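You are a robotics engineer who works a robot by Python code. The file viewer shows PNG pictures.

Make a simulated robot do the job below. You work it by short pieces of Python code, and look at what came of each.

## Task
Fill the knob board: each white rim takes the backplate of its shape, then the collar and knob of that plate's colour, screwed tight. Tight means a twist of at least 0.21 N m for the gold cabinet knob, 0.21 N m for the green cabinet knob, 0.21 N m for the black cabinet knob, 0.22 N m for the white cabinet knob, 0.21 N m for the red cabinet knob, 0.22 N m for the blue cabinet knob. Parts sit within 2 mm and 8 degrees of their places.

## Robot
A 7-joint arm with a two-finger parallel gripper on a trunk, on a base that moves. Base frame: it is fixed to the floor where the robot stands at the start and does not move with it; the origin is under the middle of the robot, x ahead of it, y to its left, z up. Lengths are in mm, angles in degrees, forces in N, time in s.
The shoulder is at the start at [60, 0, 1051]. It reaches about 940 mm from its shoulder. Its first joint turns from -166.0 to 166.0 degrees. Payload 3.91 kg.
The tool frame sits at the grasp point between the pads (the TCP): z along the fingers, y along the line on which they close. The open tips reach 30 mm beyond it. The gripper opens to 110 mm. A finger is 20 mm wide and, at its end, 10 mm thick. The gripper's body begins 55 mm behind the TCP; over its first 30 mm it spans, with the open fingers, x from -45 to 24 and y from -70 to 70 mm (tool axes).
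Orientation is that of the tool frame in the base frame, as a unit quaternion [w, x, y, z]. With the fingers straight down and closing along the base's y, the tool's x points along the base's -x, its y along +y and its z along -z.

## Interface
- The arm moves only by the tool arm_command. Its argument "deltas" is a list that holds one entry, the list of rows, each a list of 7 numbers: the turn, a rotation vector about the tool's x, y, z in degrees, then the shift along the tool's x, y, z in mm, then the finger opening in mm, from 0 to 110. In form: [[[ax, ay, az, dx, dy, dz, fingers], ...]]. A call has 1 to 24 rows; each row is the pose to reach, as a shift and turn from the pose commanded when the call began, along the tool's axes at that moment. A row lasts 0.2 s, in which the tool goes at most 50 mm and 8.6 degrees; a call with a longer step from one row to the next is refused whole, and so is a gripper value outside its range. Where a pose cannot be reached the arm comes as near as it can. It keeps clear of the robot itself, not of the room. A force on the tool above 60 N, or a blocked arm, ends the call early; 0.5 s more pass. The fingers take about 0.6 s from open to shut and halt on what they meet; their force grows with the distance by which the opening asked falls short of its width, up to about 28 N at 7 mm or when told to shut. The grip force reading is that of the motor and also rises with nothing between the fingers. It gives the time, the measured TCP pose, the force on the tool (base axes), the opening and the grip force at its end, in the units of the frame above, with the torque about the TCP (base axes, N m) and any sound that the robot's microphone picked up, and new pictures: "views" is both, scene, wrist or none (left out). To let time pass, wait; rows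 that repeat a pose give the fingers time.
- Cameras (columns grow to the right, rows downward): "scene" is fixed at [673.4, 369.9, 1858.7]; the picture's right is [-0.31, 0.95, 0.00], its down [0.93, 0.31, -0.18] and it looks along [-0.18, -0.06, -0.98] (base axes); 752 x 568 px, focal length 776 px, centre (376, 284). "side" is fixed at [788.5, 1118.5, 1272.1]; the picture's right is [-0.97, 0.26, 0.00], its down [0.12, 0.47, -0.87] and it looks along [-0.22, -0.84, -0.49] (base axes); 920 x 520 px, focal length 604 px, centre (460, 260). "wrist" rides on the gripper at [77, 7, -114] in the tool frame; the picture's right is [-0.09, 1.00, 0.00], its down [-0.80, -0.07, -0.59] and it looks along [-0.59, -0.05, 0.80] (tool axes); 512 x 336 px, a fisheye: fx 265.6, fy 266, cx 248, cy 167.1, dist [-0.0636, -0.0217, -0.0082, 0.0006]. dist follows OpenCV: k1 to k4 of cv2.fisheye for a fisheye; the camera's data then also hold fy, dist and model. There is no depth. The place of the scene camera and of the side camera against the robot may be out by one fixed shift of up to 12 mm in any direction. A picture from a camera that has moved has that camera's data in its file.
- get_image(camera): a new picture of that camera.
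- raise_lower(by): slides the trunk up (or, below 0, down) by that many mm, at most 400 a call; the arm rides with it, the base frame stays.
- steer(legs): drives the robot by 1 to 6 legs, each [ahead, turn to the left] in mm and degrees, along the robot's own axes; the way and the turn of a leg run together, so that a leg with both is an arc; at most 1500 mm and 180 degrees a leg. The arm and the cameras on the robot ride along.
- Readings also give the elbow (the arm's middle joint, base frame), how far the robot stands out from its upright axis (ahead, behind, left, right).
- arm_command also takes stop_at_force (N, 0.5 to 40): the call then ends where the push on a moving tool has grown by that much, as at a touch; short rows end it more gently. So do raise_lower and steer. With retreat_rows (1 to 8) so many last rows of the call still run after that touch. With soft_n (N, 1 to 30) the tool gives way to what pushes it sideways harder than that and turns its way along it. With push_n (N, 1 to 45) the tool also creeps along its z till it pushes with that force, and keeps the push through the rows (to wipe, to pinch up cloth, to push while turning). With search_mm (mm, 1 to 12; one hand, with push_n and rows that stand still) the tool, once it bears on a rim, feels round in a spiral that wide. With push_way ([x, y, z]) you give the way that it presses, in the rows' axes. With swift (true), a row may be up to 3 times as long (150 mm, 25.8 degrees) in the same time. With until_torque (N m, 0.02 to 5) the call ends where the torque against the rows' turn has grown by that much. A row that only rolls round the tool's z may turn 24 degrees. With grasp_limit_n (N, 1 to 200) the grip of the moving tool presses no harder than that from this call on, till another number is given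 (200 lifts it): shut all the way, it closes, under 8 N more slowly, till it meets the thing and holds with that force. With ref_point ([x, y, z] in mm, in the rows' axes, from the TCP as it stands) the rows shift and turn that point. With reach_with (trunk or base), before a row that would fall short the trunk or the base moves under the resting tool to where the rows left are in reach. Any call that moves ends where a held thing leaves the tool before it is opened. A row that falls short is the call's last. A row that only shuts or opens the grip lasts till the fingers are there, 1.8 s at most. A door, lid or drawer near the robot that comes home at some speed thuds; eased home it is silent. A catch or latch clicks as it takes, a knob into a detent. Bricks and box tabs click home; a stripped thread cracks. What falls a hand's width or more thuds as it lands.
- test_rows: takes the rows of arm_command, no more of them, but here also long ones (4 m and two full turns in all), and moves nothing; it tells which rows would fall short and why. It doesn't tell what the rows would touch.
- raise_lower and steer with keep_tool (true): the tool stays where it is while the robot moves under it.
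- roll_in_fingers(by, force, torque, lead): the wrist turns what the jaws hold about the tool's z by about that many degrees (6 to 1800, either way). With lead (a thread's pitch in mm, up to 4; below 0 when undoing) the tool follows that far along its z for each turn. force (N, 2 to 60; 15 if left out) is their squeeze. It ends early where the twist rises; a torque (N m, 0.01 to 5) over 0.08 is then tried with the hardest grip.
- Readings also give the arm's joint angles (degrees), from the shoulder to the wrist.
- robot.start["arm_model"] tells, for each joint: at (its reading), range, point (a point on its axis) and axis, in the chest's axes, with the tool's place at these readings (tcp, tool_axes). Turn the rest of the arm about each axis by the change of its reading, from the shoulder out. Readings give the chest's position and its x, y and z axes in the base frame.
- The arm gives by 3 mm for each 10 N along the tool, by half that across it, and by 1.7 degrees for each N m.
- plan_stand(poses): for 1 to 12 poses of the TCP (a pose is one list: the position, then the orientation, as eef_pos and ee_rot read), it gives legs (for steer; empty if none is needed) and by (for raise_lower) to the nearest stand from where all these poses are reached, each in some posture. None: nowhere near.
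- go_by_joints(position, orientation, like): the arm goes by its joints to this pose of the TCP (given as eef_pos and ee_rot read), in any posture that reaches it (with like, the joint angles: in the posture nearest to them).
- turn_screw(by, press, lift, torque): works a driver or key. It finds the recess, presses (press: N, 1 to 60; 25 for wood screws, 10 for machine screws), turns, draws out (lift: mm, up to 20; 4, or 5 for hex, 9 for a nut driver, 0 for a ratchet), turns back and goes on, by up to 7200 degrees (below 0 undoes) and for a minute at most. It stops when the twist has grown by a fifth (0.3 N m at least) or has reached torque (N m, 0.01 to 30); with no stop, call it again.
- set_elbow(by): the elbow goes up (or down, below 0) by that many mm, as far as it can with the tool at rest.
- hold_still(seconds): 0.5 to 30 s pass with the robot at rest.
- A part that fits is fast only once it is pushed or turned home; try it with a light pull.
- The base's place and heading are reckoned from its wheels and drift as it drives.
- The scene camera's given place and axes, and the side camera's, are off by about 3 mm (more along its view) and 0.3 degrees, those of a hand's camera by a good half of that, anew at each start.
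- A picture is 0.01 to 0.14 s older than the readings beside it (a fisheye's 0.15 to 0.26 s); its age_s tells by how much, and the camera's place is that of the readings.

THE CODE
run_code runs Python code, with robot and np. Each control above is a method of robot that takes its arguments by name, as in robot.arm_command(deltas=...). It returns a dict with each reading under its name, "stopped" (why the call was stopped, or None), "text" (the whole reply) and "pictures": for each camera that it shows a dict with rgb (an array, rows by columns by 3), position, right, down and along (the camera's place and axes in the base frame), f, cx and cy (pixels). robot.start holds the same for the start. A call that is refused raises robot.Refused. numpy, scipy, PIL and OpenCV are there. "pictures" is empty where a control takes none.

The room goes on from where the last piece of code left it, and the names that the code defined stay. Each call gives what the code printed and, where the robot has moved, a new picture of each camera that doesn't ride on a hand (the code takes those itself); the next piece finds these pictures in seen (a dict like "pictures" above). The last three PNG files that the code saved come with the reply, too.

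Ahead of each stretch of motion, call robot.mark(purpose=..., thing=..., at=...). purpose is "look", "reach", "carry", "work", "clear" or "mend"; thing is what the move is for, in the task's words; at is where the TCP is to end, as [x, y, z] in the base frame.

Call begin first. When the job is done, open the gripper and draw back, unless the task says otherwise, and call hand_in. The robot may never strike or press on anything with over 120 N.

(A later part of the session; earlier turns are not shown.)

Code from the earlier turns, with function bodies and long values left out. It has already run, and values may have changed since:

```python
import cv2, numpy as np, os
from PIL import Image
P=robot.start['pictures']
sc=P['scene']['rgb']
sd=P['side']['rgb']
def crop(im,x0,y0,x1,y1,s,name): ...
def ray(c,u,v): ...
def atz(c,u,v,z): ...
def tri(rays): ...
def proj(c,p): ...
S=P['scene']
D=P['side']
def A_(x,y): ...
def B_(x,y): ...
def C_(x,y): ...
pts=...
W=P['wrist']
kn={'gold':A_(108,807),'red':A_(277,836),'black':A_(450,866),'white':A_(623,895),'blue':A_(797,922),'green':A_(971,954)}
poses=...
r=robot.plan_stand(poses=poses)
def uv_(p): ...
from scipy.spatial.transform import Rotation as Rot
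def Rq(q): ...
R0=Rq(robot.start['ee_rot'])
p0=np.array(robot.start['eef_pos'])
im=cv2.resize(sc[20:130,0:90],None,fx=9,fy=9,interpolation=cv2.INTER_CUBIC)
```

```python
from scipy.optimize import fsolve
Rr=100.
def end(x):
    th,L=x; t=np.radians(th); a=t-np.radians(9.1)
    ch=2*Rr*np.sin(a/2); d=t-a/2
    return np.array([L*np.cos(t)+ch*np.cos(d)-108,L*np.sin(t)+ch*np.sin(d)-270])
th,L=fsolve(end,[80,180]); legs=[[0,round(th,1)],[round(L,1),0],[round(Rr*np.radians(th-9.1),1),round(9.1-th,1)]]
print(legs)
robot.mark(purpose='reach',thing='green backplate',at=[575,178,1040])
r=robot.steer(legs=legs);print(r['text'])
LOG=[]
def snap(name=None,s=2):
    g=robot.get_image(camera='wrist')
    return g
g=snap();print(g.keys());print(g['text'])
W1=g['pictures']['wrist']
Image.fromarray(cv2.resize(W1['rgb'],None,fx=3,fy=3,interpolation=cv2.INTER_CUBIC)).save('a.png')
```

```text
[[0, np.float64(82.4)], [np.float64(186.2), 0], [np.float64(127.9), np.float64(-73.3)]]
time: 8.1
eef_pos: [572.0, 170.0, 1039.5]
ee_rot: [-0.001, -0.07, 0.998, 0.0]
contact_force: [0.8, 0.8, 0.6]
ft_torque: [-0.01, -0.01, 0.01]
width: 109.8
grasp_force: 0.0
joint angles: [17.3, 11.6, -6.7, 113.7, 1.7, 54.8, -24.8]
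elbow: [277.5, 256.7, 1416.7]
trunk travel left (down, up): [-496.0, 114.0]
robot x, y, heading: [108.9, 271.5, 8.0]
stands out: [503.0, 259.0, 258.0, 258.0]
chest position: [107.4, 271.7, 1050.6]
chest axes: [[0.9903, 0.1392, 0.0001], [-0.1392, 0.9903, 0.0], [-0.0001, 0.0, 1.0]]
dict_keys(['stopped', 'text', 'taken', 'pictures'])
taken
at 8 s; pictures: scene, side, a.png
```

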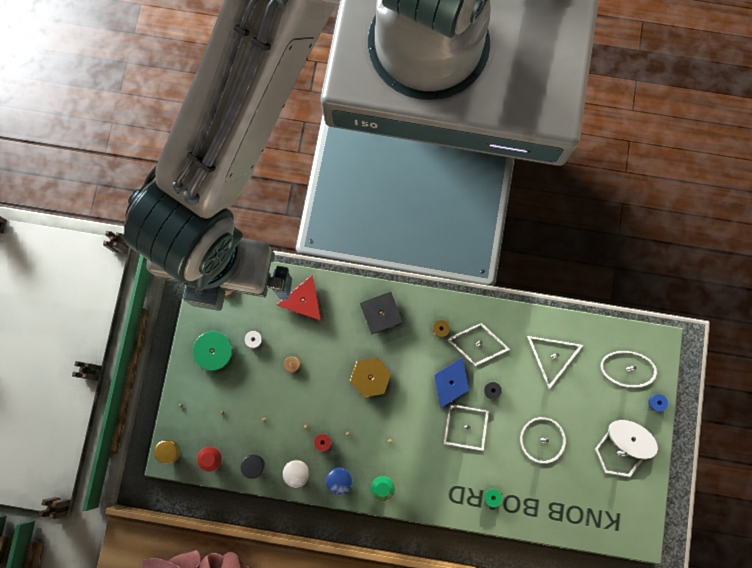

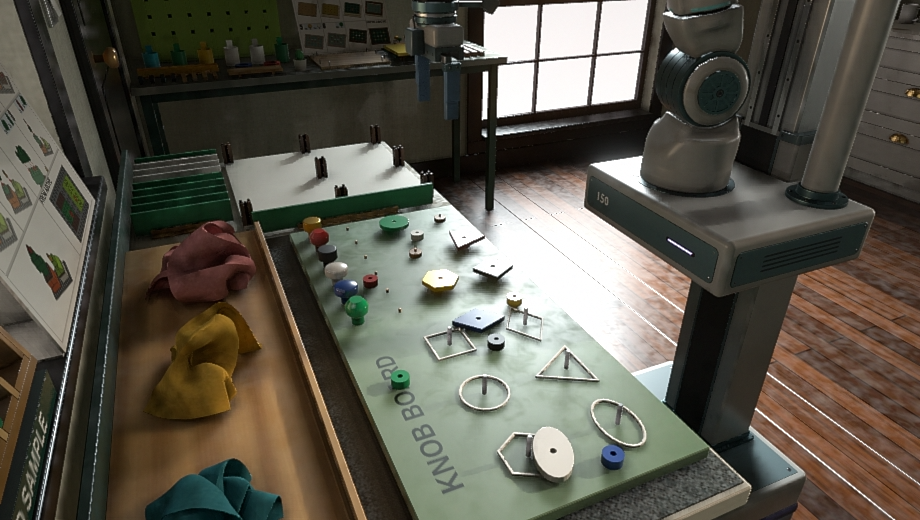

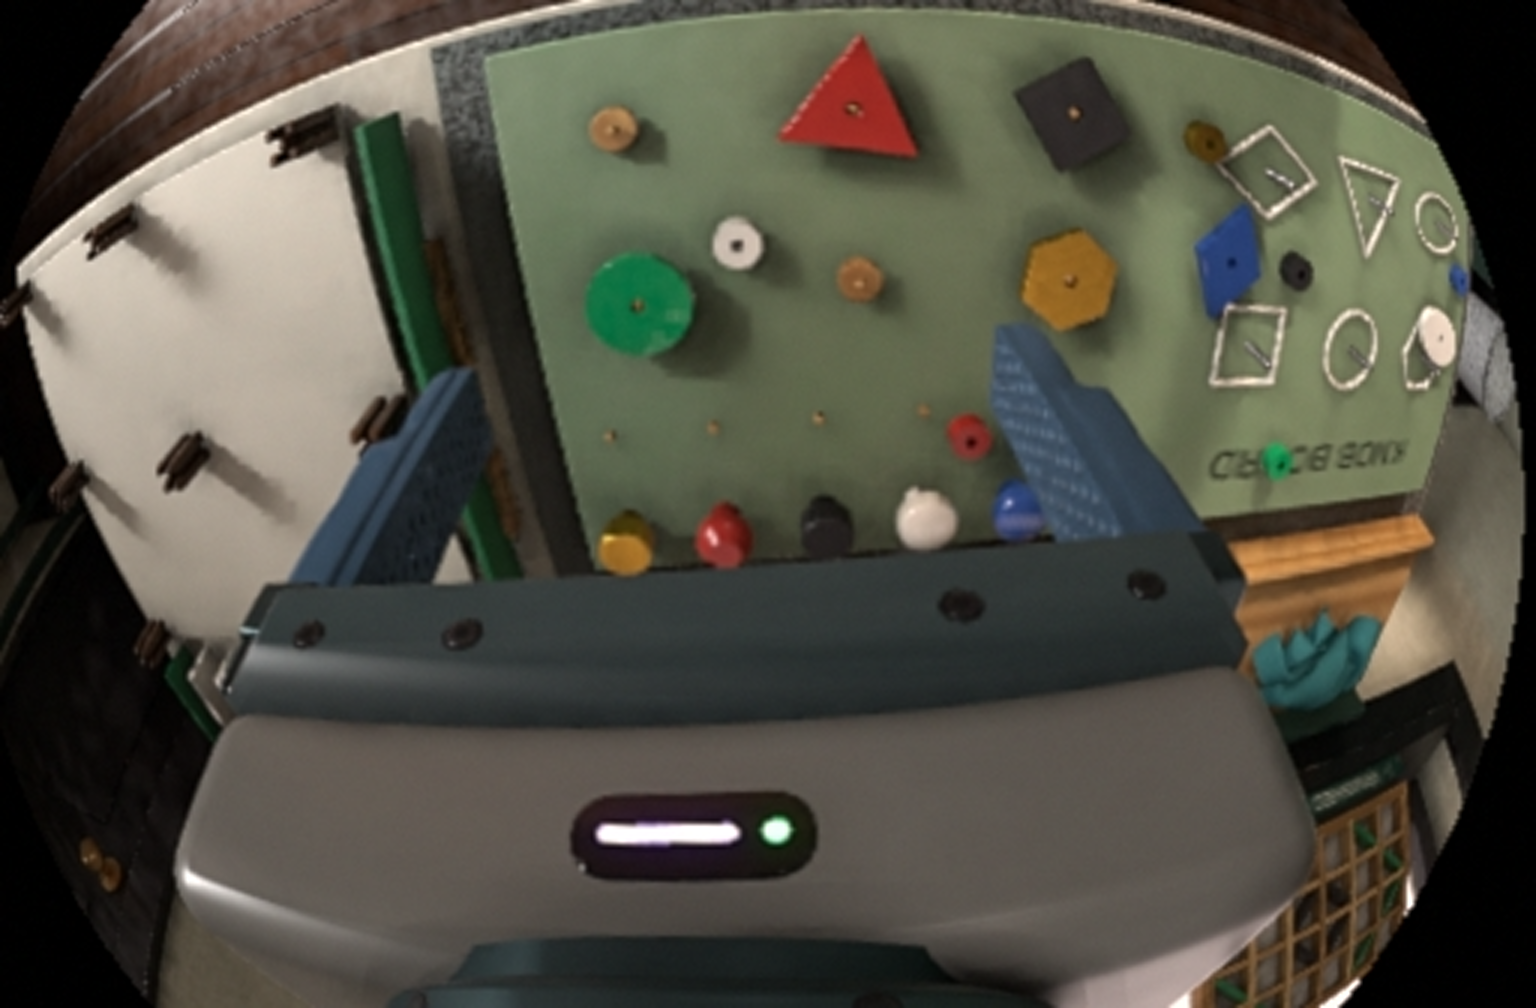

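```python
from scipy.optimize import least_squares
state=r
def E_(x,y): return ((x+.5)/3-.5,(y+.5)/3-.5)
w1={'green pl':E_(639,304),'red pl':E_(855,108),'black pl':E_(1074,113),'gold pl':E_(1070,280),'blue pl':E_(1232,263),'white pl':E_(1439,339),'white c':E_(737,245),'red c':E_(971,442),'black c':E_(1300,272),'green c':E_(1280,463),'pin1':E_(611,436),'puck':E_(861,281),'tri A':E_(1340,156),'tri B':E_(1399,178),'tri C':E_(1369,257),'sq1':E_(1211,385),'sq2':E_(1274,384)}
for k,v in w1.items():
    p,e=tri([ray(S,*pts[k][0]),ray(D,*pts[k][1])])
    print(k,p.round(1),(atz(W1,*v,p[2])-p).round(1))
# outlines from scene
def poly(pp,z,F): return np.array([atz(S,*F(*q),z)[:2] for q in pp])
outl={'red pl':poly([(547,217),(690,99),(725,281)],797.5,A_),'black pl':poly([(881,214),(1004,167),(1051,290),(927,336)],797.5,A_),
'gold pl':poly([(865,442),(949,428),(1004,495),(979,575),(897,591),(839,523)],797.5,A_),'blue pl':poly([(210,270),(236,399),(122,470),(97,341)],789,B_),
'dia':poly([(149,198),(285,132),(401,239),(263,305)],783,B_),'tri':poly([(470,184),(694,221),(558,396)],783,B_),'sq':poly([(161,459),(315,484),(294,641),(137,616)],783,B_),'hex':poly([(740,637),(783,732),(884,746)],783,B_)}
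for k,v in outl.items():
    c=v.mean(0);e=np.roll(v,-1,0)-v
    print(k,c.round(1),'R',np.linalg.norm(v-c,axis=1).round(1),'ang',np.degrees(np.arctan2((v-c)[:,1],(v-c)[:,0])).round(1),'sides',np.linalg.norm(e,axis=1).round(1),np.degrees(np.arctan2(e[:,1],e[:,0])).round(1))
# rectified top view from the scene picture
def ortho(c,x0,x1,y0,y1,z,s):
    xs=np.arange(x0,x1,1/s);ys=np.arange(y0,y1,1/s)
    X,Y=np.meshgrid(xs,ys,indexing='ij')
    q=proj(c,np.c_[X.ravel(),Y.ravel(),np.full(X.size,z)]).astype(np.float32)
    return cv2.remap(c['rgb'],q[:,0].reshape(X.shape),q[:,1].reshape(X.shape),cv2.INTER_CUBIC)
Image.fromarray(ortho(S,440,740,380,760,786,4)).save('a.png')
```

```text
green pl [646.6 122.4 798.5] [-5.1 -0.8  0. ]
red pl [540.1 216.2 797.5] [-1.3  0.   0. ]
black pl [522.4 325.  797.4] [ 0.6 -3.4  0. ]
gold pl [611.7 339.5 797.6] [-1.  -4.4  0. ]
blue pl [582.5 446.9 789. ] [ 1.5 -3.9  0. ]
white pl [576.9 702.9 790.3] [ 5.9 -6.8  0. ]
white c [613.6 168.8 792.9] [-2.2 -1.4  0. ]
red c [714.7 305.8 794.9] [-2.2 -5.2 -0. ]
black c [574.8 503.8 792.4] [ 1.  -5.6  0. ]
green c [710.7 545.1 791.4] [ 0.1 -6.4  0. ]
pin1 [730.4 105.  785.6] [-4.9 -1.5  0. ]
puck [629.1 230.9 790.2] [-2.2 -2.3  0. ]
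tri A [486.8 529.6 782.7] [ 3.3 -3.5  0. ]
tri B [475.  605.6 782.7] [ 3.8 -5.3  0. ]
tri C [546.9 578.  781.5] [ 2.5 -0.4  0. ]
sq1 [664.2 463.1 782.4] [ 1.8 -4.8  0. ]
sq2 [655.  515.6 782. ] [ 2.8 -2.2  0. ]
red pl [536.4 218. ] R [37.5 37.2 38.1] ang [-61.8 179.6  59.3] sides [64.2 65.4 65.9] [148.8  29.9 -91.5]
black pl [520.  326.4] R [32.1 32.5 32.3 32.3] ang [-95.7 174.2  83.8  -6.1] sides [45.8 46.  45.6 45.4] [ 129.5   38.8  -51.2 -141. ]
gold pl [608.7 340.1] R [30.  29.  28.3 29.5 29.  28.7] ang [-120.9  179.9  117.9   59.2    1.3  -62. ] sides [29.1 29.5 28.3 28.3 30.3 28.9] [ 117.8   57.7    0.7  -60.7 -120.8 -179.2]
blue pl [579.9 447.5] R [37.6 25.7 37.4 25.6] ang [173.7  85.5  -6.5 -94.2] sides [44.8 46.1 44.5 46.2] [  28.6  -40.3 -151.4  140.2]
dia [517.6 468.1] R [44.1 30.6 44.4 30.5] ang [ -80.9 -170.    99.     9.5] sides [53.2 54.3 53.6 53.7] [ 134.1   64.8  -46.4 -115.4]
tri [501.  571.5] R [45.3 45.2 45.2] ang [-111.   128.8    8.9] sides [78.5 78.2 78.3] [  98.9  -21.2 -141. ]
sq [631.1 485.7] R [37.6 37.8 37.7 38.1] ang [-126.   144.1   54.4  -36. ] sides [53.2 53.2 53.8 53.5] [  99.2    9.1  -80.5 -171.4]
hex [619.2 685.4] R [30.  11.3 30. ] ang [-120.2  -19.7   81.6] sides [33.9 34.1 58.9] [  40.7  100.6 -109.3]
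at 8 s; pictures: a.png
```

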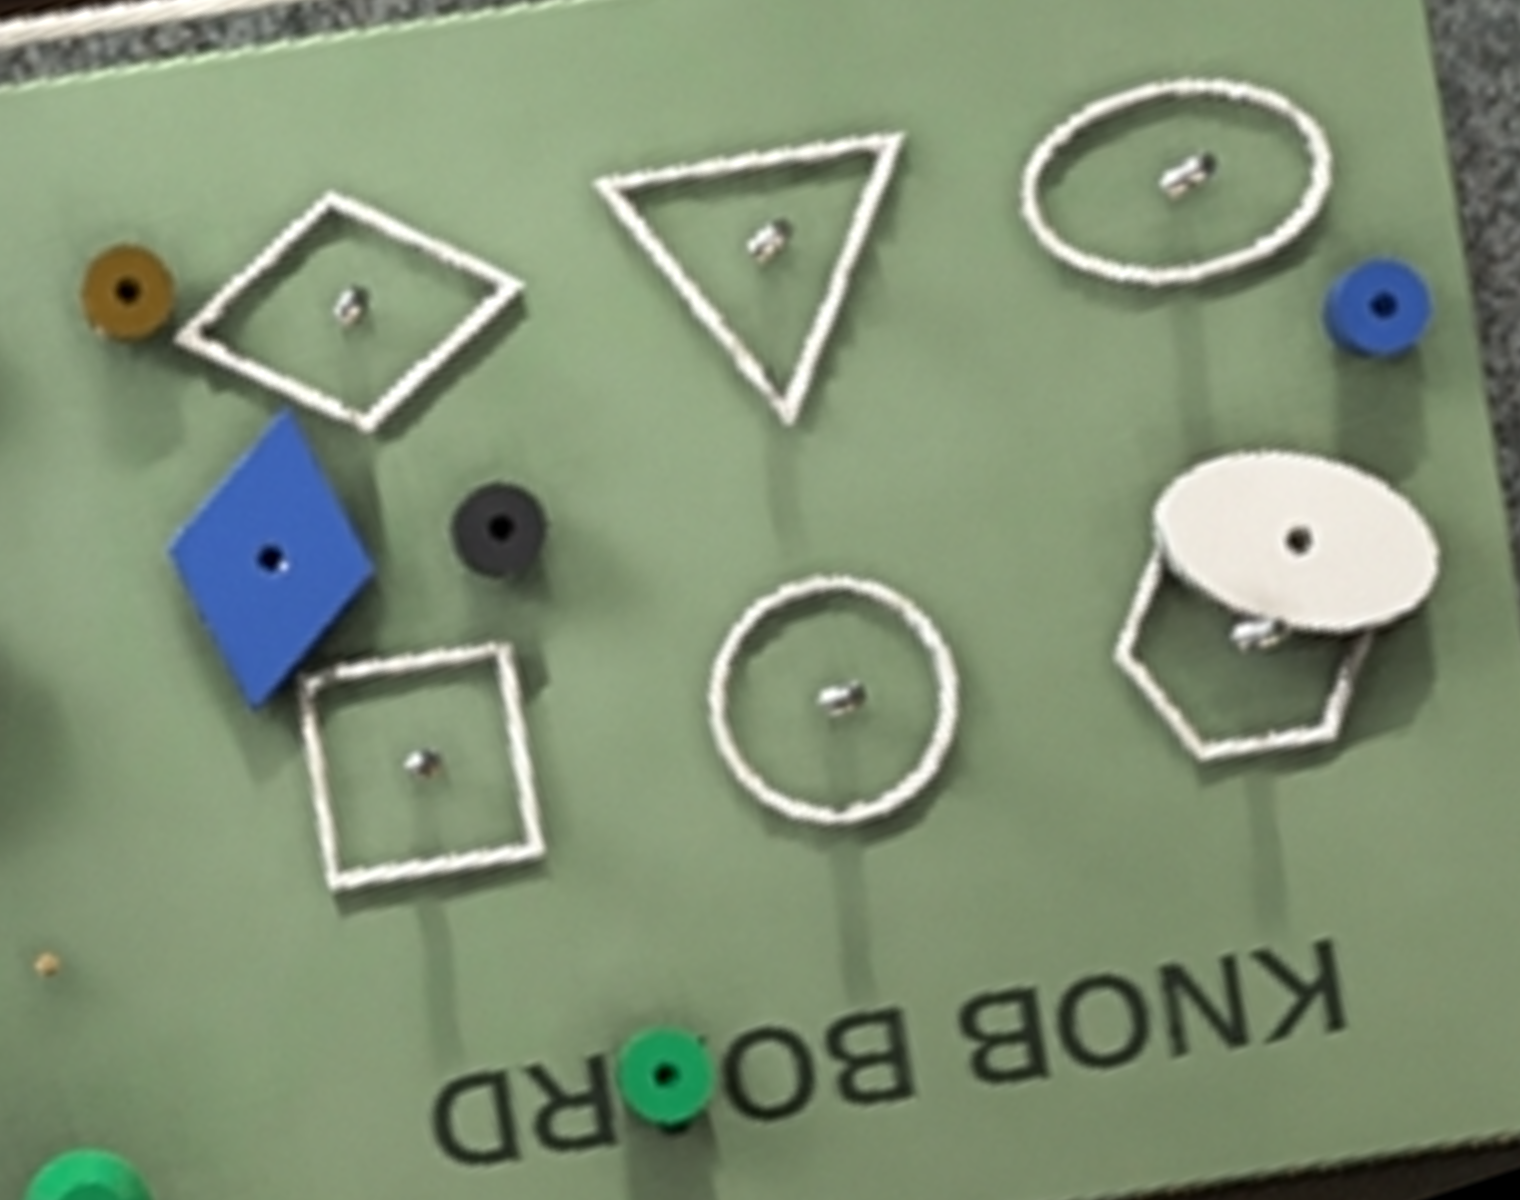

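```python
print(Rq(state['ee_rot']).T@(W1['position']-np.array(state['eef_pos'])))
lib=r'''
import numpy as np, cv2
from PIL import Image
from scipy.spatial.transform import Rotation as Rot
from scipy.ndimage import map_coordinates, gaussian_filter1d
V={};PR={}
def par(n,v,s): V[n]=float(v);PR[n]=(float(v),float(s))
IM={};OB={};MEAS={}
# nominal hand camera in the tool frame
CP=np.array([77,6.5,-114.]);_a=np.array([-0.5915,-0.053,0.8045]);_r=np.array([-0.0885,0.9961,0.0005]);_a/=np.linalg.norm(_a);_r-=_a*(_a@_r);_r/=np.linalg.norm(_r)
CR=np.array([_r,np.cross(_a,_r),_a])
def rv(v):
    return cv2.Rodrigues(np.radians(np.array(v,float)))[0]
SIX=('x','y','z','a','b','c')
def campars(i):
    im=IM[i]
    if im['cam']=='wrist': return ['w.'+k for k in SIX]+[i+'.'+k for k in SIX]
    return [im['cam']+'.'+k for k in SIX]
def toolpose(i):
    im=IM[i];d=[V[i+'.'+k] for k in SIX]
    return im['tp']+d[:3], rv(d[3:])@im['tR']
def cam(i):
    im=IM[i];c=im['c']
    if im['cam']=='wrist':
        tp,tR=toolpose(i);w=[V['w.'+k] for k in SIX]
        return tp+tR@(CP+w[:3]), CR@rv(w[3:]).T@tR.T
    d=[V[im['cam']+'.'+k] for k in SIX]
    return np.array(c['position'])+d[:3], im['R']@rv(d[3:]).T
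def camd(i):
    p,R=cam(i);c=dict(IM[i]['c']);c.update(position=p,right=R[0],down=R[1],along=R[2]);return c
def pj(i,X,cm=None):
    p,R=cm if cm is not None else cam(i);c=IM[i]['c'];q=(np.atleast_2d(X)-p)@R.T
    if c.get('model')=='fisheye':
        r=np.hypot(q[:,0],q[:,1]); th=np.arctan2(r,q[:,2]); k=c['dist'];t2=th*th
        s=th*(1+t2*(k[0]+t2*(k[1]+t2*(k[2]+t2*k[3]))))/np.maximum(r,1e-9)
        return np.c_[c['f']*q[:,0]*s+c['cx'],c['fy']*q[:,1]*s+c['cy']]
    return np.c_[c['f']*q[:,0]/q[:,2]+c['cx'],c['f']*q[:,1]/q[:,2]+c['cy']]
def orth(R):
    u,s,v=np.linalg.svd(R);return u@v
def addim(i,camn,c,objs,width=110):
    R=orth(np.array([c['right'],c['down'],c['along']],float))
    IM[i]=dict(cam=camn,c=c,R=R,objs=list(objs),f=c['rgb'].astype(np.float32),width=width)
    if camn=='wrist':
        tR=R.T@CR;IM[i]['tR']=tR;IM[i]['tp']=np.array(c['position'],float)-tR@CP
        for k in SIX: par(i+'.'+k,0,0.25 if k in 'xyz' else 0.04)
def bz(x,y): return V['z0']+V['tx']*(x-600)/1000+V['ty']*(y-400)/1000
def shape(kind,a,b,off=0.,n=48):
    if kind in('circ','oval'):
        if kind=='circ': b=a
        t=np.arange(n)*2*np.pi/n;p=np.c_[a*np.cos(t),b*np.sin(t)];nn=np.c_[b*np.cos(t),a*np.sin(t)];nn/=np.linalg.norm(nn,axis=1)[:,None]
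        return p+off*nn,nn
    if kind=='dia': v=np.array([[a,0],[0,b],[-a,0],[0,-b]])
    else:
        m={'tri':3,'sq':4,'hex':6}[kind];t=np.arange(m)*2*np.pi/m;v=a*np.c_[np.cos(t),np.sin(t)]
    m=len(v);k=n//m;s=np.linspace(.14,.86,k);e=np.roll(v,-1,0)-v;nn=np.c_[e[:,1],-e[:,0]];nn/=np.linalg.norm(nn,axis=1)[:,None]
    p=(v[:,None]+s[None,:,None]*e[:,None]).reshape(-1,2);nn=np.repeat(nn,k,0)
    return p+off*nn,nn
def objpars(o):
    ob=OB[o];return ['z0','tx','ty']+[v for k,v in ob.items() if k in('x','y','yaw','zb','a','b','h','off','rx','ry') and isinstance(v,str)]
def gv(ob,k,d=0.):
    v=ob.get(k,d);return V[v] if isinstance(v,str) else v
def geom(o):
    ob=OB[o];x,y=gv(ob,'x'),gv(ob,'y');p,n=shape(ob['kind'],gv(ob,'a'),gv(ob,'b'),gv(ob,'off'),ob.get('n',48))
    t=np.radians(gv(ob,'yaw'));R=np.array([[np.cos(t),-np.sin(t)],[np.sin(t),np.cos(t)]]);p=p@R.T;n=n@R.T
    z=bz(x,y)+gv(ob,'zb');h=gv(ob,'h');N=len(p)
    dz=np.radians(gv(ob,'rx'))*p[:,1]-np.radians(gv(ob,'ry'))*p[:,0]
    top=np.c_[p+[x,y],z+h+dz];bot=np.c_[p+[x,y],z+dz]
    return np.r_[top,bot],np.c_[np.r_[n,n],np.zeros(2*N)]
def handmask(i,q):
    # True where the hand hides the view
    im=IM[i]
    if im['cam']!='wrist': return np.zeros(len(q),bool)
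    m=np.zeros((336,512),np.uint8)
    cv2.fillPoly(m,[np.array([[0,215],[84,191],[250,183],[405,173],[420,195],[512,195],[512,336],[0,336]])],1)
    tp,tR=toolpose(i);w=im['width']/2
    for s in(-1,1):
        for (z0,z1,th) in((-50,8,17),(0,30.5,10.5)):
            P=np.array([[x,s*y,z] for x in(-10.5,10.5) for y in(w-.3,w+th) for z in np.linspace(z0,z1,4)])
            h=cv2.convexHull(pj(i,tp+P@tR.T).astype(np.float32)).round().astype(np.int32);cv2.fillConvexPoly(m,h,1)
    m=cv2.dilate(m,np.ones((5,5),np.uint8))
    qi=np.clip(q.round().astype(int),0,[511,335]);return m[qi[:,1],qi[:,0]]>0
def measure(i,o,win=2.5):
    im=IM[i];ob=OB[o];X,N=geom(o);n=len(X)//2;cp,cR=cm=cam(i)
    if ((X.mean(0)-cp)@cR[2])/np.linalg.norm(X.mean(0)-cp)<0.5: MEAS.pop((i,o),None);return
    q=pj(i,X,cm);T=np.c_[-N[:,1],N[:,0],N[:,2]];t=pj(i,X+.2*T,cm)-q;t/=np.linalg.norm(t,axis=1)[:,None];nn=np.c_[t[:,1],-t[:,0]]
    nn*=np.sign(((pj(i,X+.2*N,cm)-q)*nn).sum(1))[:,None]
    wall=((q[n:]-q[:n])*nn[:n]).sum(1)
    if ob['type']=='rim': use=np.r_[np.ones(n,bool),np.zeros(n,bool)]
    elif ob['type']=='sil': use=np.r_[wall<0,np.zeros(n,bool)]
    else: use=np.r_[(wall<0.3)|(wall>3.5),(wall>0.3)&(ob.get('bot',True))&((wall>3.5)|ob.get('lone',False))]
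    H,Wd=im['f'].shape[:2]
    use&=(q[:,0]>8)&(q[:,0]<Wd-8)&(q[:,1]>8)&(q[:,1]<H-8)&~handmask(i,q)
    for o2 in im['objs']:
        if o2==o or OB[o2]['type']=='rim': continue
        X2,_=geom(o2)
        if np.linalg.norm(X2.mean(0)-X.mean(0))>90 or X2[:,2].max()<X[:,2].max()-1: continue
        h=cv2.convexHull(pj(i,X2,cm).astype(np.float32))
        use&=np.array([cv2.pointPolygonTest(h,(float(a),float(b)),True)<-2.5 for a,b in q])
    idx=np.where(use)[0]
    if len(idx)<5: MEAS.pop((i,o),None);return
    s=np.arange(-8,8.01,.25);pts=q[idx,None]+s[None,:,None]*nn[idx,None]
    pr=np.stack([sum(map_coordinates(im['f'][...,c],[pts[...,1]+d*t[idx,1,None],pts[...,0]+d*t[idx,0,None]],order=1,mode='nearest') for d in(-.7,0,.7))/3 for c in range(3)],-1)
    if ob['type']=='rim':
        g=pr[...,0]*.5+pr[...,2]*.5;wpx=np.linalg.norm(pj(i,X+N,cm)-q,axis=1).mean()
        g=gaussian_filter1d(g,4*max(.5,.7*wpx),axis=1)-gaussian_filter1d(g,4*max(1.5,2*wpx),axis=1);thr=6
    else:
        d=gaussian_filter1d(pr,2.5,axis=1,order=1)*4
        g=np.linalg.norm(d,axis=2);thr=6
    m=np.abs(s)<=win;k=np.argmax(np.where(m,g,-1e9),1);r=np.arange(len(k))
    a,b,c=g[r,k-1],g[r,k],g[r,k+1];ok=(b>=a)&(b>=c)&(b>thr)
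    so=s[k]+.25*.5*(a-c)/np.minimum(a-2*b+c,-1e-6)
    if ok.sum()<5: MEAS.pop((i,o),None);return
    idx=idx[ok];MEAS[(i,o)]=dict(idx=idx,m=q[idx]+so[ok,None]*nn[idx],n=nn[idx],w=np.minimum(1,b[ok]/20)*np.where(idx>=n,.5,1)*ob.get('w',1.))
PT={}
def resid(key):
    i,o=key
    if key in PT:
        ob=OB[o];x,y=gv(ob,'x'),gv(ob,'y');return (pj(i,np.array([x,y,bz(x,y)+gv(ob,'zb')+gv(ob,'h')]))[0]-PT[key])/.6
    M=MEAS[key];X,_=geom(o);return ((pj(i,X[M['idx']])-M['m'])*M['n']).sum(1)*M['w']/.6
def solve(keys=None,free=None,it=4):
    keys=keys if keys is not None else list(MEAS)+[k for k in PT if k not in MEAS]
    names=[n for n in V if (free is None or n in free) and PR[n][1]>0];ix={n:j for j,n in enumerate(names)}
    for _ in range(it):
        H=np.diag([1/PR[n][1]**2 for n in names]);g=np.array([(V[n]-PR[n][0])/PR[n][1]**2 for n in names])
        for key in keys:
            ps=[n for n in dict.fromkeys(campars(key[0])+objpars(key[1])) if n in ix]
            if not ps: continue
            r=resid(key);J=np.zeros((len(r),len(ps)))
            for j,n in enumerate(ps):
                v=V[n];V[n]=v+.01;J[:,j]=(resid(key)-r)/.01;V[n]=v
            w=1/(1+(r/(3. if key in PT else .8))**2);jj=[ix[n] for n in ps]
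            H[np.ix_(jj,jj)]+=J.T@(J*w[:,None]);g[jj]+=J.T@(r*w)
        d=-np.linalg.solve(H,g)
        for n,x in zip(names,d): V[n]+=x
    global SD
    SD.update(zip(names,np.sqrt(np.diag(np.linalg.inv(H)))))
SD={}
def measall(ims,win=2.5):
    for i in ims:
        for o in IM[i]['objs']: measure(i,o,win)
def show(i,name,box=None,s=3,objs=None):
    im=IM[i]['c']['rgb'];x0,y0,x1,y1=box or (0,0,im.shape[1],im.shape[0])
    c=cv2.resize(im[y0:y1,x0:x1],None,fx=s,fy=s,interpolation=cv2.INTER_CUBIC)
    f=lambda q:(int(round((q[0]-x0+.5)*s-.5)),int(round((q[1]-y0+.5)*s-.5)))
    for o in (IM[i]['objs'] if objs is None else objs):
        X,_=geom(o);q=pj(i,X)
        if not np.all(np.abs(q)<3000): continue
        for p in q[:len(q)//2]: cv2.circle(c,f(p),1,(255,0,255),-1)
        if (i,o) in MEAS:
            for p in MEAS[(i,o)]['m']: cv2.circle(c,f(p),1,(0,255,255),-1)
    Image.fromarray(c).save(name)
def rep(pre):
    print(', '.join('%s %.2f(%.2f)'%(n,V[n],SD.get(n,0)) for n in V if n.startswith(pre)))
'''
open('lib.py','w').write(lib);exec(lib)
par('z0',780,15);par('tx',0,1.5);par('ty',0,1.5)
for k in SIX:
    par('w.'+k,0,2.5 if k in 'xyz' else .25)
    for c in('scene','side'): par(c+'.'+k,0,15 if k in 'xyz' else (1. if k=='c' else .4))
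par('pl.h',8,1);par('c.h',12,1);par('c.r',11.7,1);par('puck.h',9,2);par('rim.off',2.4,1);par('rim.h',2.3,.5);par('board.yaw',9.1,2)
SH={'green':('circ',27.3,27.3),'red':('tri',37.6,0),'black':('sq',32.3,0),'gold':('hex',29.1,0),'blue':('dia',37.6,25.7),'white':('oval',36,21.5)}
yaw0={'green':0,'red':59.,'black':84,'gold':-0.7,'blue':-6,'white':78}
ryaw={'green':0,'red':0,'black':45,'gold':90,'blue':90,'white':90}
rimxy={'green':(614.5,588.5),'red':(501,571.5),'black':(631.1,485.7),'gold':(598,691.5),'blue':(517.6,468.1),'white':(485,674)}
for k,(kind,a,b) in SH.items():
    par(k+'.a',a,1.5);par(k+'.b',b,1.5 if kind in('dia','oval') else 0)
    p=atz(S,*pts[k+' pl'][0],{'blue':789,'white':791}.get(k,797.5))
    n=k+'P';par(n+'.x',p[0],20);par(n+'.y',p[1],20);par(n+'.yaw',yaw0[k],0 if k=='green' else 10)
    OB[n]=dict(type='prism',kind=kind,x=n+'.x',y=n+'.y',yaw=n+'.yaw',a=k+'.a',b=k+'.b',h='pl.h',zb='puck.h')
    p=atz(S,*pts[k+' c'][0],792.5)
    n=k+'C';par(n+'.x',p[0],20);par(n+'.y',p[1],20)
    OB[n]=dict(type='prism',kind='circ',x=n+'.x',y=n+'.y',a='c.r',h='c.h',zb=0.,n=32)
    n=k+'R';par(n+'.x',rimxy[k][0],20);par(n+'.y',rimxy[k][1],20);par(n+'.yaw',9.1+ryaw[k],0 if k=='green' else 3)
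    OB[n]=dict(type='rim',kind=kind,x=n+'.x',y=n+'.y',yaw=n+'.yaw',a=k+'.a',b=k+'.b',h='rim.h',zb=0.,off='rim.off')
OB['blueP']['zb']=0.;par('whiteP.zb',3,1.5);par('whiteP.rx',0,3);par('whiteP.ry',0,3);OB['whiteP'].update(zb='whiteP.zb',rx='whiteP.rx',ry='whiteP.ry')
PRESENT=list(OB)
addim('s0','scene',S,PRESENT);addim('d0','side',D,PRESENT);addim('w1','wrist',W1,PRESENT)
for k in SH:
    for suf,nm in(('P',' pl'),('C',' c')):
        PT[('s0',k+suf)]=np.array(pts[k+nm][0]);PT[('d0',k+suf)]=np.array(pts[k+nm][1])
        if k+nm in w1: PT[('w1',k+suf)]=np.array(w1[k+nm])
old={k:np.array([V[k+'P.x'],V[k+'P.y']]) for k in SH}
solve(it=6)
dd=np.array([V['blueP.x'],V['blueP.y']])-old['blue']
for k in SH: V[k+'R.x']+=dd[0];V[k+'R.y']+=dd[1]
print({k:np.round(resid(k)*.6,1).tolist() for k in PT})
PT0=dict(PT);PT.clear()
for win in(3,2,1.5):
    measall(['s0','d0','w1'],win);solve(it=3)
for p in('z0','t','w.','scene','side','pl','c.','puck','rim')+tuple(SH): rep(p)
show('s0','a.png',(180,260,690,520),3);show('d0','b.png',(340,200,670,500),4);show('w1','c.png',(170,0,500,180),4)
```

```text
[  77.07341086    5.79973824 -114.44571803]
{('s0', 'greenP'): [0.0, -0.1], ('d0', 'greenP'): [0.3, 0.1], ('w1', 'greenP'): [-0.1, 0.3], ('s0', 'greenC'): [0.2, -0.0], ('d0', 'greenC'): [0.0, -0.3], ('w1', 'greenC'): [0.1, 0.4], ('s0', 'redP'): [0.4, 0.2], ('d0', 'redP'): [0.2, -0.1], ('w1', 'redP'): [-0.5, 0.1], ('s0', 'redC'): [-0.4, 0.0], ('d0', 'redC'): [-0.2, 0.9], ('w1', 'redC'): [0.1, -0.6], ('s0', 'blackP'): [-0.1, -0.1], ('d0', 'blackP'): [-0.2, -0.1], ('w1', 'blackP'): [0.3, 0.0], ('s0', 'blackC'): [-0.1, -0.1], ('d0', 'blackC'): [0.2, -0.1], ('w1', 'blackC'): [0.0, 0.4], ('s0', 'goldP'): [-0.1, -0.2], ('d0', 'goldP'): [-0.1, 0.1], ('w1', 'goldP'): [0.2, 0.1], ('s0', 'goldC'): [0.0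, 0.1], ('d0', 'goldC'): [0.1, -0.1], ('s0', 'blueP'): [0.1, 0.0], ('d0', 'blueP'): [-0.1, 0.1], ('w1', 'blueP'): [-0.2, -0.2], ('s0', 'blueC'): [-0.1, -0.0], ('d0', 'blueC'): [0.0, 0.1], ('s0', 'whiteP'): [0.1, 0.1], ('d0', 'whiteP'): [-0.1, -0.1], ('w1', 'whiteP'): [0.1, -0.4], ('s0', 'whiteC'): [-0.1, 0.2], ('d0', 'whiteC'): [-0.0, -0.5], ('w1', 'whiteC'): [0.2, -0.2]}
z0 776.47(4.02)
tx 0.39(1.32), ty 1.18(1.25)
w.x 1.20(2.22), w.y 0.17(2.27), w.z -0.19(2.40), w.a -0.12(0.11), w.b -0.05(0.14), w.c -0.17(0.22)
scene.x 0.87(5.33), scene.y 0.40(3.91), scene.z -0.21(6.09), scene.a -0.04(0.17), scene.b -0.14(0.26), scene.c -0.25(0.22)
side.x 6.20(4.61), side.y -3.95(7.36), side.z -3.18(3.06), side.a 0.20(0.09), side.b 0.05(0.10), side.c -0.65(0.22)
pl.h 7.57(0.24)
c.h 11.47(0.24), c.r 11.56(0.11)
puck.h 7.71(0.25)
rim.off 2.50(0.08), rim.h 2.36(0.21)
green.a 26.71(0.23), green.b 27.30(0.00), greenP.x 645.27(2.57), greenP.y 121.61(2.54), greenP.yaw 0.00(0.00), greenC.x 713.02(2.95), greenC.y 545.63(3.32), greenR.x 618.69(2.71), greenR.y 589.27(3.52), greenR.yaw 9.10(0.00)
red.a 37.78(0.35), red.b 0.00(0.00), redP.x 539.30(2.29), redP.y 217.56(2.26), redP.yaw 58.83(0.48), redC.x 715.15(2.77), redC.y 305.41(2.38), redR.x 504.67(2.58), redR.y 571.73(3.39), redR.yaw 8.69(0.41)
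black.a 32.99(0.29), black.b 0.00(0.00), blackP.x 522.24(2.31), blackP.y 326.15(2.31), blackP.yaw 84.08(0.82), blackC.x 576.51(2.51), blackC.y 504.90(3.02), blackR.x 634.69(2.60), blackR.y 484.97(2.93), blackR.yaw 53.72(0.53)
gold.a 29.07(0.26), gold.b 0.00(0.00), goldP.x 611.75(2.41), goldP.y 339.86(2.36), goldP.yaw -1.15(0.90), goldC.x 517.06(2.37), goldC.y 412.19(2.57), goldR.x 602.68(2.89), goldR.y 693.44(4.19), goldR.yaw 98.51(0.91)
blue.a 38.04(0.44), blue.b 25.84(0.30), blueP.x 583.58(2.45), blueP.y 447.93(2.73), blueP.yaw -6.59(0.57), blueC.x 521.86(2.90), blueC.y 724.99(4.40), blueR.x 520.42(2.42), blueR.y 467.71(2.82), blueR.yaw 98.72(0.48)
white.a 34.78(0.32), white.b 20.92(0.20), whiteP.x 580.16(2.88), whiteP.y 704.46(4.27), whiteP.yaw 76.08(0.68), whiteC.x 612.36(2.44), whiteC.y 168.57(2.37), whiteR.x 488.78(2.80), whiteR.y 676.04(4.07), whiteR.yaw 98.59(0.55), whiteP.zb 3.26(0.35), whiteP.rx 0.09(0.62), whiteP.ry -0.77(1.26)
at 8 s; pictures: a.png, b.png, c.png
```

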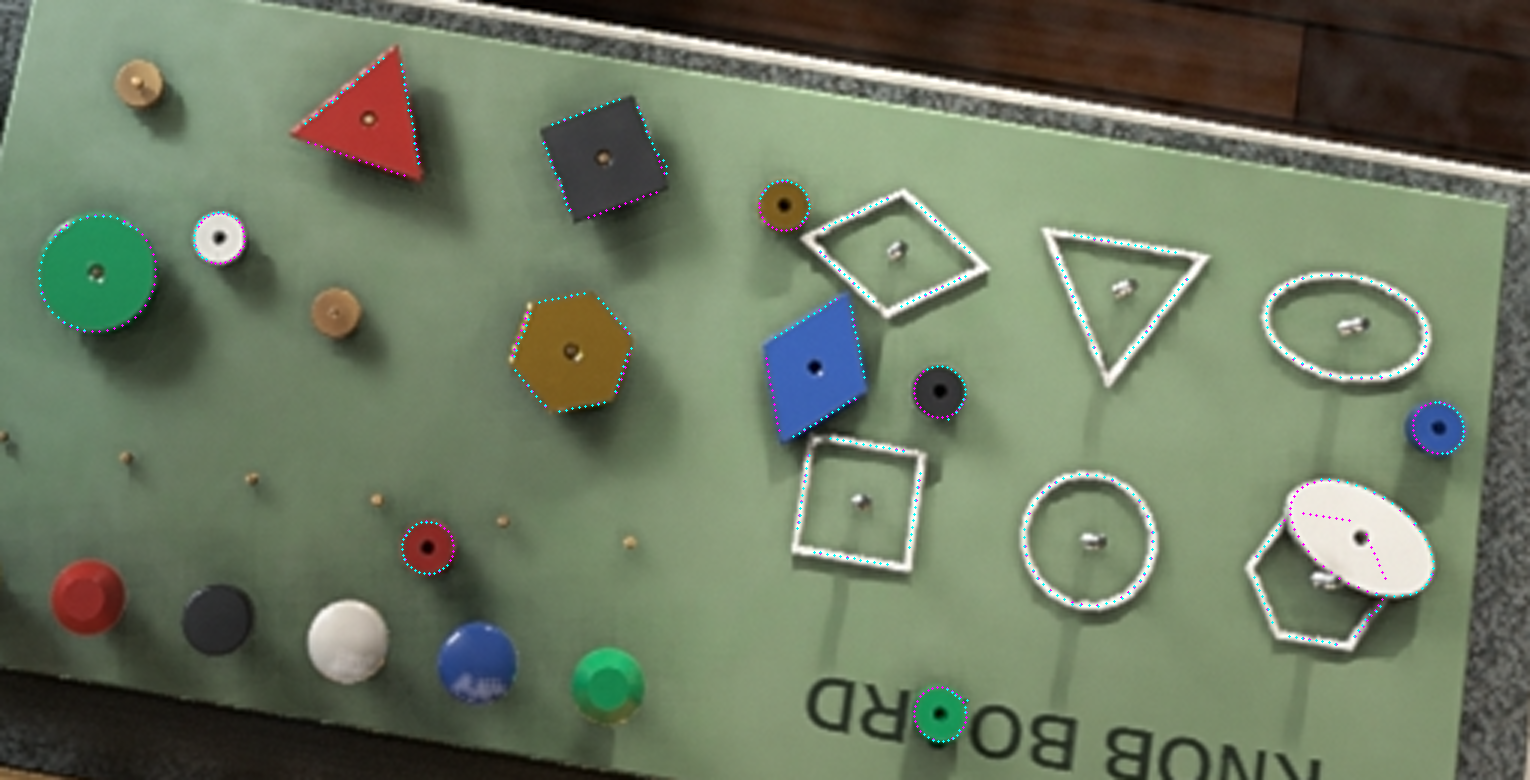

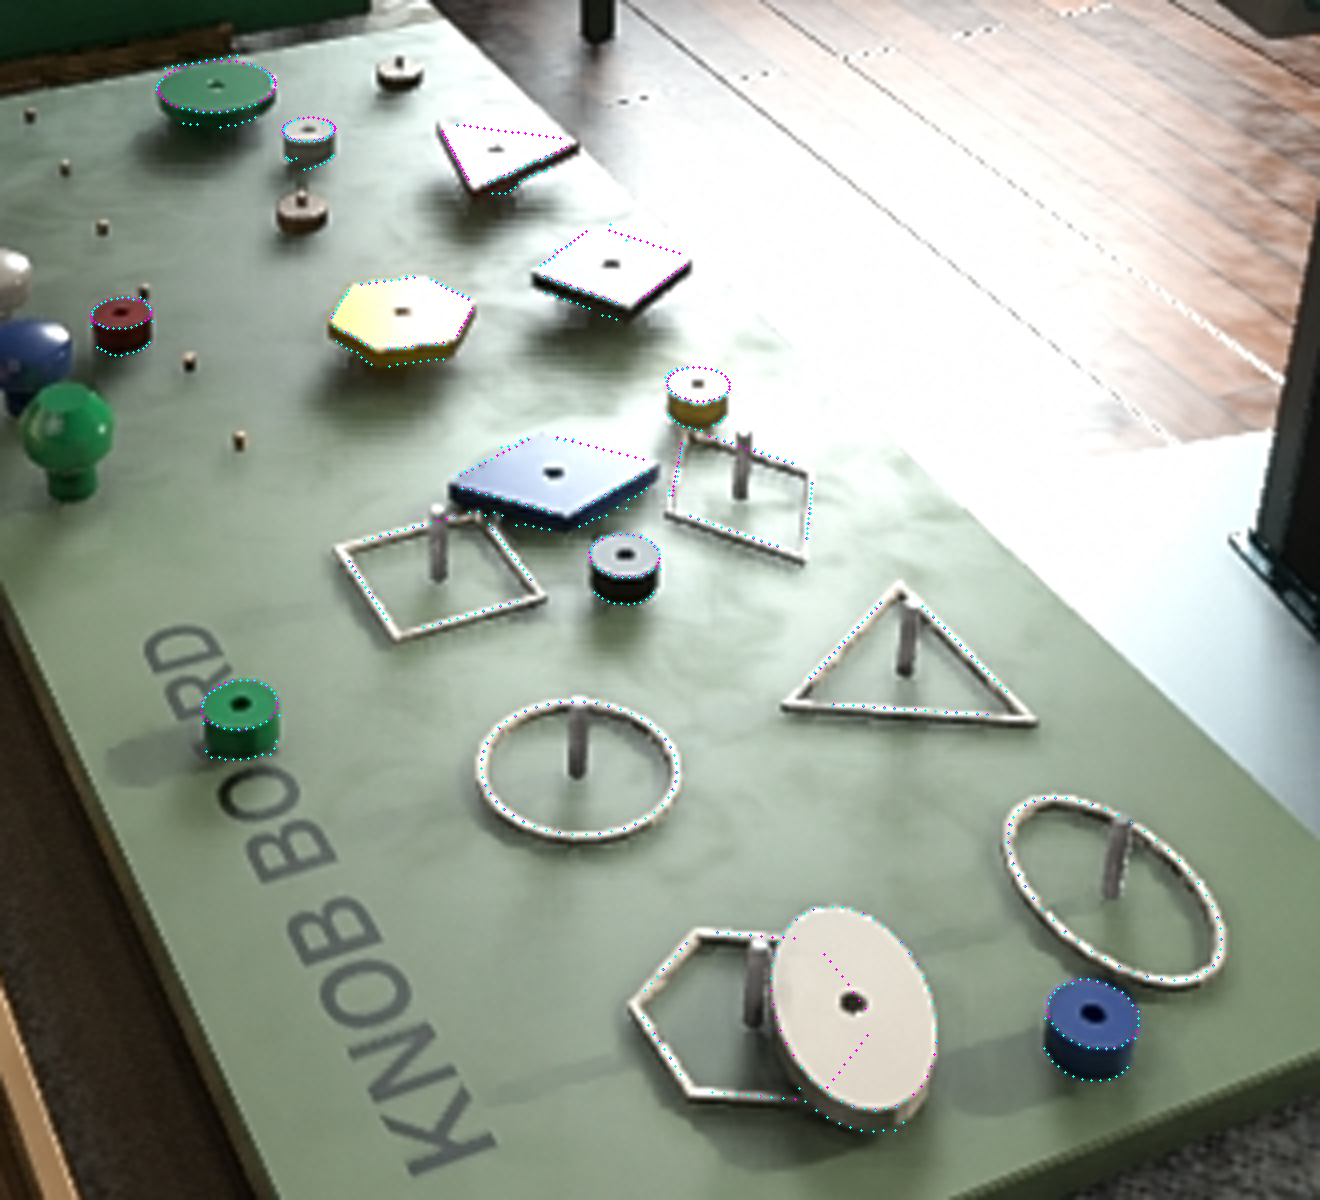

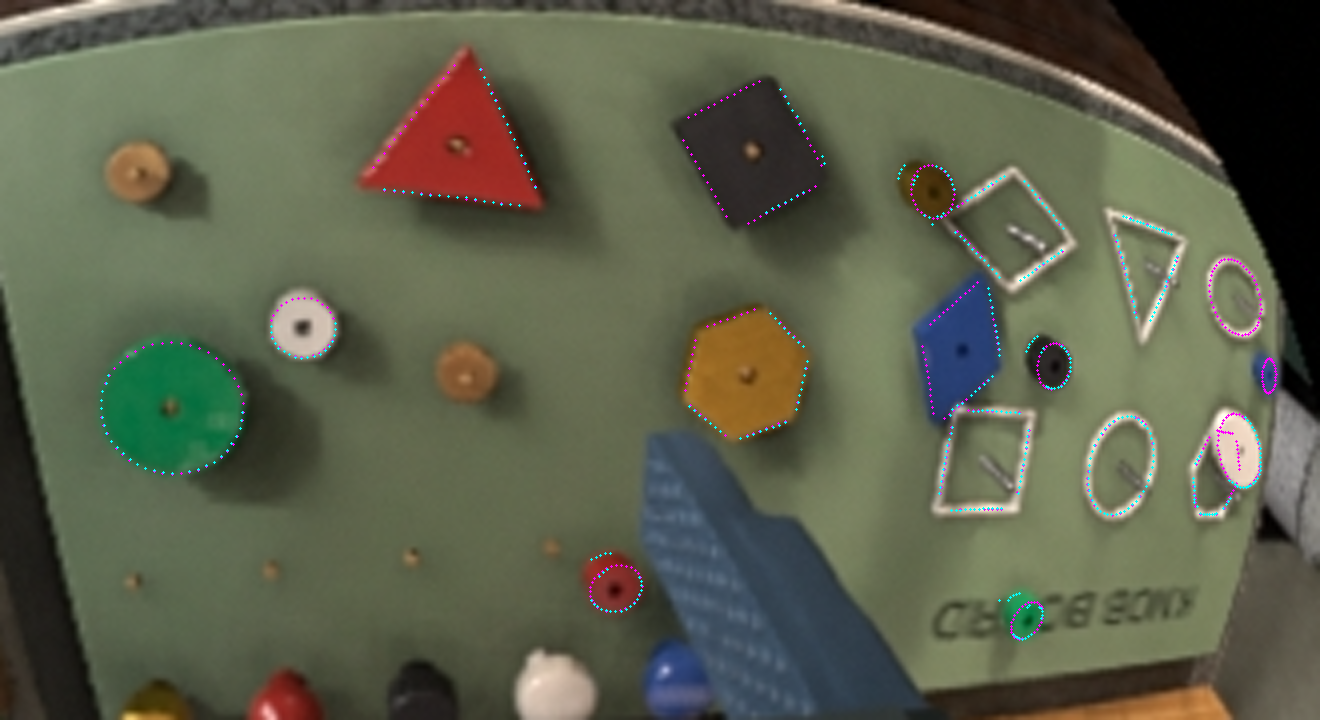

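```python
lib2=r'''
def Ryaw(y):
    t=np.radians(y);c,s=np.cos(t),np.sin(t);return np.array([[-c,-s,0],[-s,c,0],[0,0,-1.]])
def yawof(R): return np.degrees(np.arctan2(-R[0,1],R[1,1]))
ST={}
def upd(r):
    ST.update(r=r,p=np.array(r['eef_pos'],float),R=Rq(r['ee_rot']),w=r['width'])
    y=yawof(ST['R']);y0=ST.get('yaw',y);ST['yaw']=y0+(y-y0+180)%360-180
    return r
def brief(r):
    e=Rot.from_matrix(Rq(r['ee_rot'])@Ryaw(ST['yaw']).T).as_rotvec(degrees=True)
    print('t',r['time'],'p',r['eef_pos'],'yaw %.1f'%ST['yaw'],'tilt',e[:2].round(2),'F',r['contact_force'],'T',r['ft_torque'],'w',r['width'],'g',r['grasp_force'],'j',r['joint angles'],'stop',r['stopped'])
    known=('time','eef_pos','ee_rot','contact_force','ft_torque','width','grasp_force','joint angles','elbow','trunk travel','robot x','stands out','chest')
    for l in r['text'].split('\n'):
        if not l.startswith(known): print('   >',l)
def torow(p,R,w):
    return list(Rot.from_matrix(ST['R'].T@R).as_rotvec(degrees=True))+list(ST['R'].T@(np.array(p)-ST['p']))+[float(w)]
def plan(wps,yaw=None,w=None,vmax=46,acc=16,vend=5,rad=45,wspan=(0.1,.7),yspan=(0.,1.)):
    P=[ST['p']]+[np.array(p,float) for p in wps];pts=[P[0]]
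    for k in range(1,len(P)-1):
        a,b,c=P[k-1:k+2];la,lc=np.linalg.norm(a-b),np.linalg.norm(c-b)
        ra=min(rad,la*(.6 if k==1 else .5));rc=min(rad,lc*(.6 if k==len(P)-2 else .5))
        A=b+(a-b)/la*ra;C=b+(c-b)/lc*rc
        for t in np.linspace(0,1,12): pts.append((1-t)**2*A+2*t*(1-t)*b+t*t*C)
    pts.append(P[-1]);pts=np.array(pts);s=np.r_[0,np.cumsum(np.linalg.norm(np.diff(pts,axis=0),axis=1))];L=max(s[-1],1e-6)
    y0=ST['yaw'];y1=y0 if yaw is None else yaw;w0=ST['wc'];w1=w0 if w is None else w
    for n in range(1,49):
        k=np.arange(n);v=np.minimum(vmax,np.minimum(acc*(k+.6),vend+acc*(n-1-k)*.8))
        if v.sum()<L: continue
        ss=np.cumsum(v)/v.sum()
        f=np.clip((ss-yspan[0])/(yspan[1]-yspan[0]),0,1)
        if abs(y1-y0)*np.diff(np.r_[0,f]).max()<=8.2: break
    g=np.clip((ss-wspan[0])/(wspan[1]-wspan[0]),0,1)
    out=[]
    for a,b,c in zip(ss,f,g):
        ww=w0+(w1-w0)*c
        out.append((np.array([np.interp(a*L,s,pts[:,j]) for j in range(3)]),y0+(y1-y0)*b,ww))
    return out
def run(tr,quiet=False,**kw):
    for k in range(0,len(tr),24):
        part=tr[k:k+24];rows=[torow(p,Ryaw(y),w) for p,y,w in part]
        r=robot.arm_command(deltas=[[[round(float(x),3) for x in row] for row in rows]],**kw)
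        ST['yaw']=part[-1][1];upd(r);ST['wc']=part[-1][2]
        if r['stopped']: break
    if not quiet: brief(r)
    return r
def go(wps,yaw=None,w=None,kw={},**k): return run(plan(wps,yaw,w,**k),**kw)
NI=[1];LOG=[]
def snap(objs=None):
    import time
    time.sleep(.3)
    c=robot.get_image(camera='wrist')['pictures']['wrist'];NI[0]+=1;i='w%d'%NI[0]
    addim(i,'wrist',c,PRESENT if objs is None else objs,ST['w']);IM[i]['eef']=ST['p'].copy();IM[i]['eR']=ST['R'].copy();IM[i]['j']=ST['r']['joint angles']
    d=IM[i]['tp']-ST['p'];print(i,'cam-derived tcp minus reading',d.round(2),Rot.from_matrix(IM[i]['tR']@ST['R'].T).as_rotvec(degrees=True).round(2))
    return i
def big(c,name,box=None,s=3):
    im=c['rgb'];x0,y0,x1,y1=box or (0,0,im.shape[1],im.shape[0])
    Image.fromarray(cv2.resize(im[y0:y1,x0:x1],None,fx=s,fy=s,interpolation=cv2.INTER_CUBIC)).save(name)
def XY(o): return np.array([gv(OB[o],'x'),gv(OB[o],'y')])
def top(o): return bz(*XY(o))+gv(OB[o],'zb')+gv(OB[o],'h')
'''
open('lib2.py','w').write(lib2);exec(lib2)
upd(state);ST['wc']=110
IM['w1'].update(eef=ST['p'].copy(),eR=ST['R'].copy(),j=state['joint angles'])
xy=XY('greenP');tgt=[*xy,top('greenP')+30+35]
robot.mark(purpose='reach',thing='green backplate',at=[round(x) for x in tgt])
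r=go([[*xy,tgt[2]+60],tgt],yaw=-20,w=72)
print(tgt)
i=snap()
for win in(5,3,1.5):
    measall([i],win);solve(it=3)
for p in('z0','t','w.','pl','c.','puck','green'): rep(p)
show(i,'a.png')
```

```text
t 10.2 p [645.9, 122.1, 857.1] yaw -19.9 tilt [0.13 0.09] F [0.8, -0.6, 0.2] T [-0.02, -0.04, -0.03] w 72.0 g 0.1 j [18.6, 39.5, -10.1, 104.8, 10.8, 36.8, -7.2] stop None
   > joints allow a turn about the tool's z of: [220.0, -220.0]
[np.float64(645.2745343879478), np.float64(121.60971259414832), np.float64(856.4498104222037)]
w2 cam-derived tcp minus reading [ 0.66 -0.14 -0.62] [-0.03  0.04  0.09]
z0 778.33(2.60)
tx 0.33(1.26), ty 1.67(1.22)
w.x -2.95(1.13), w.y 0.61(1.24), w.z -0.21(2.40), w.a -0.18(0.10), w.b -0.11(0.12), w.c -0.33(0.20)
pl.h 7.56(0.23)
c.h 11.44(0.22), c.r 11.54(0.06)
puck.h 7.66(0.24)
green.a 26.56(0.12), green.b 27.30(0.00), greenP.x 649.20(1.13), greenP.y 123.73(1.21), greenP.yaw 0.00(0.00), greenC.x 715.28(2.13), greenC.y 546.37(1.96), greenR.x 621.18(2.19), greenR.y 589.54(1.96), greenR.yaw 9.10(0.00)
at 10 s; pictures: scene, side, a.png
```

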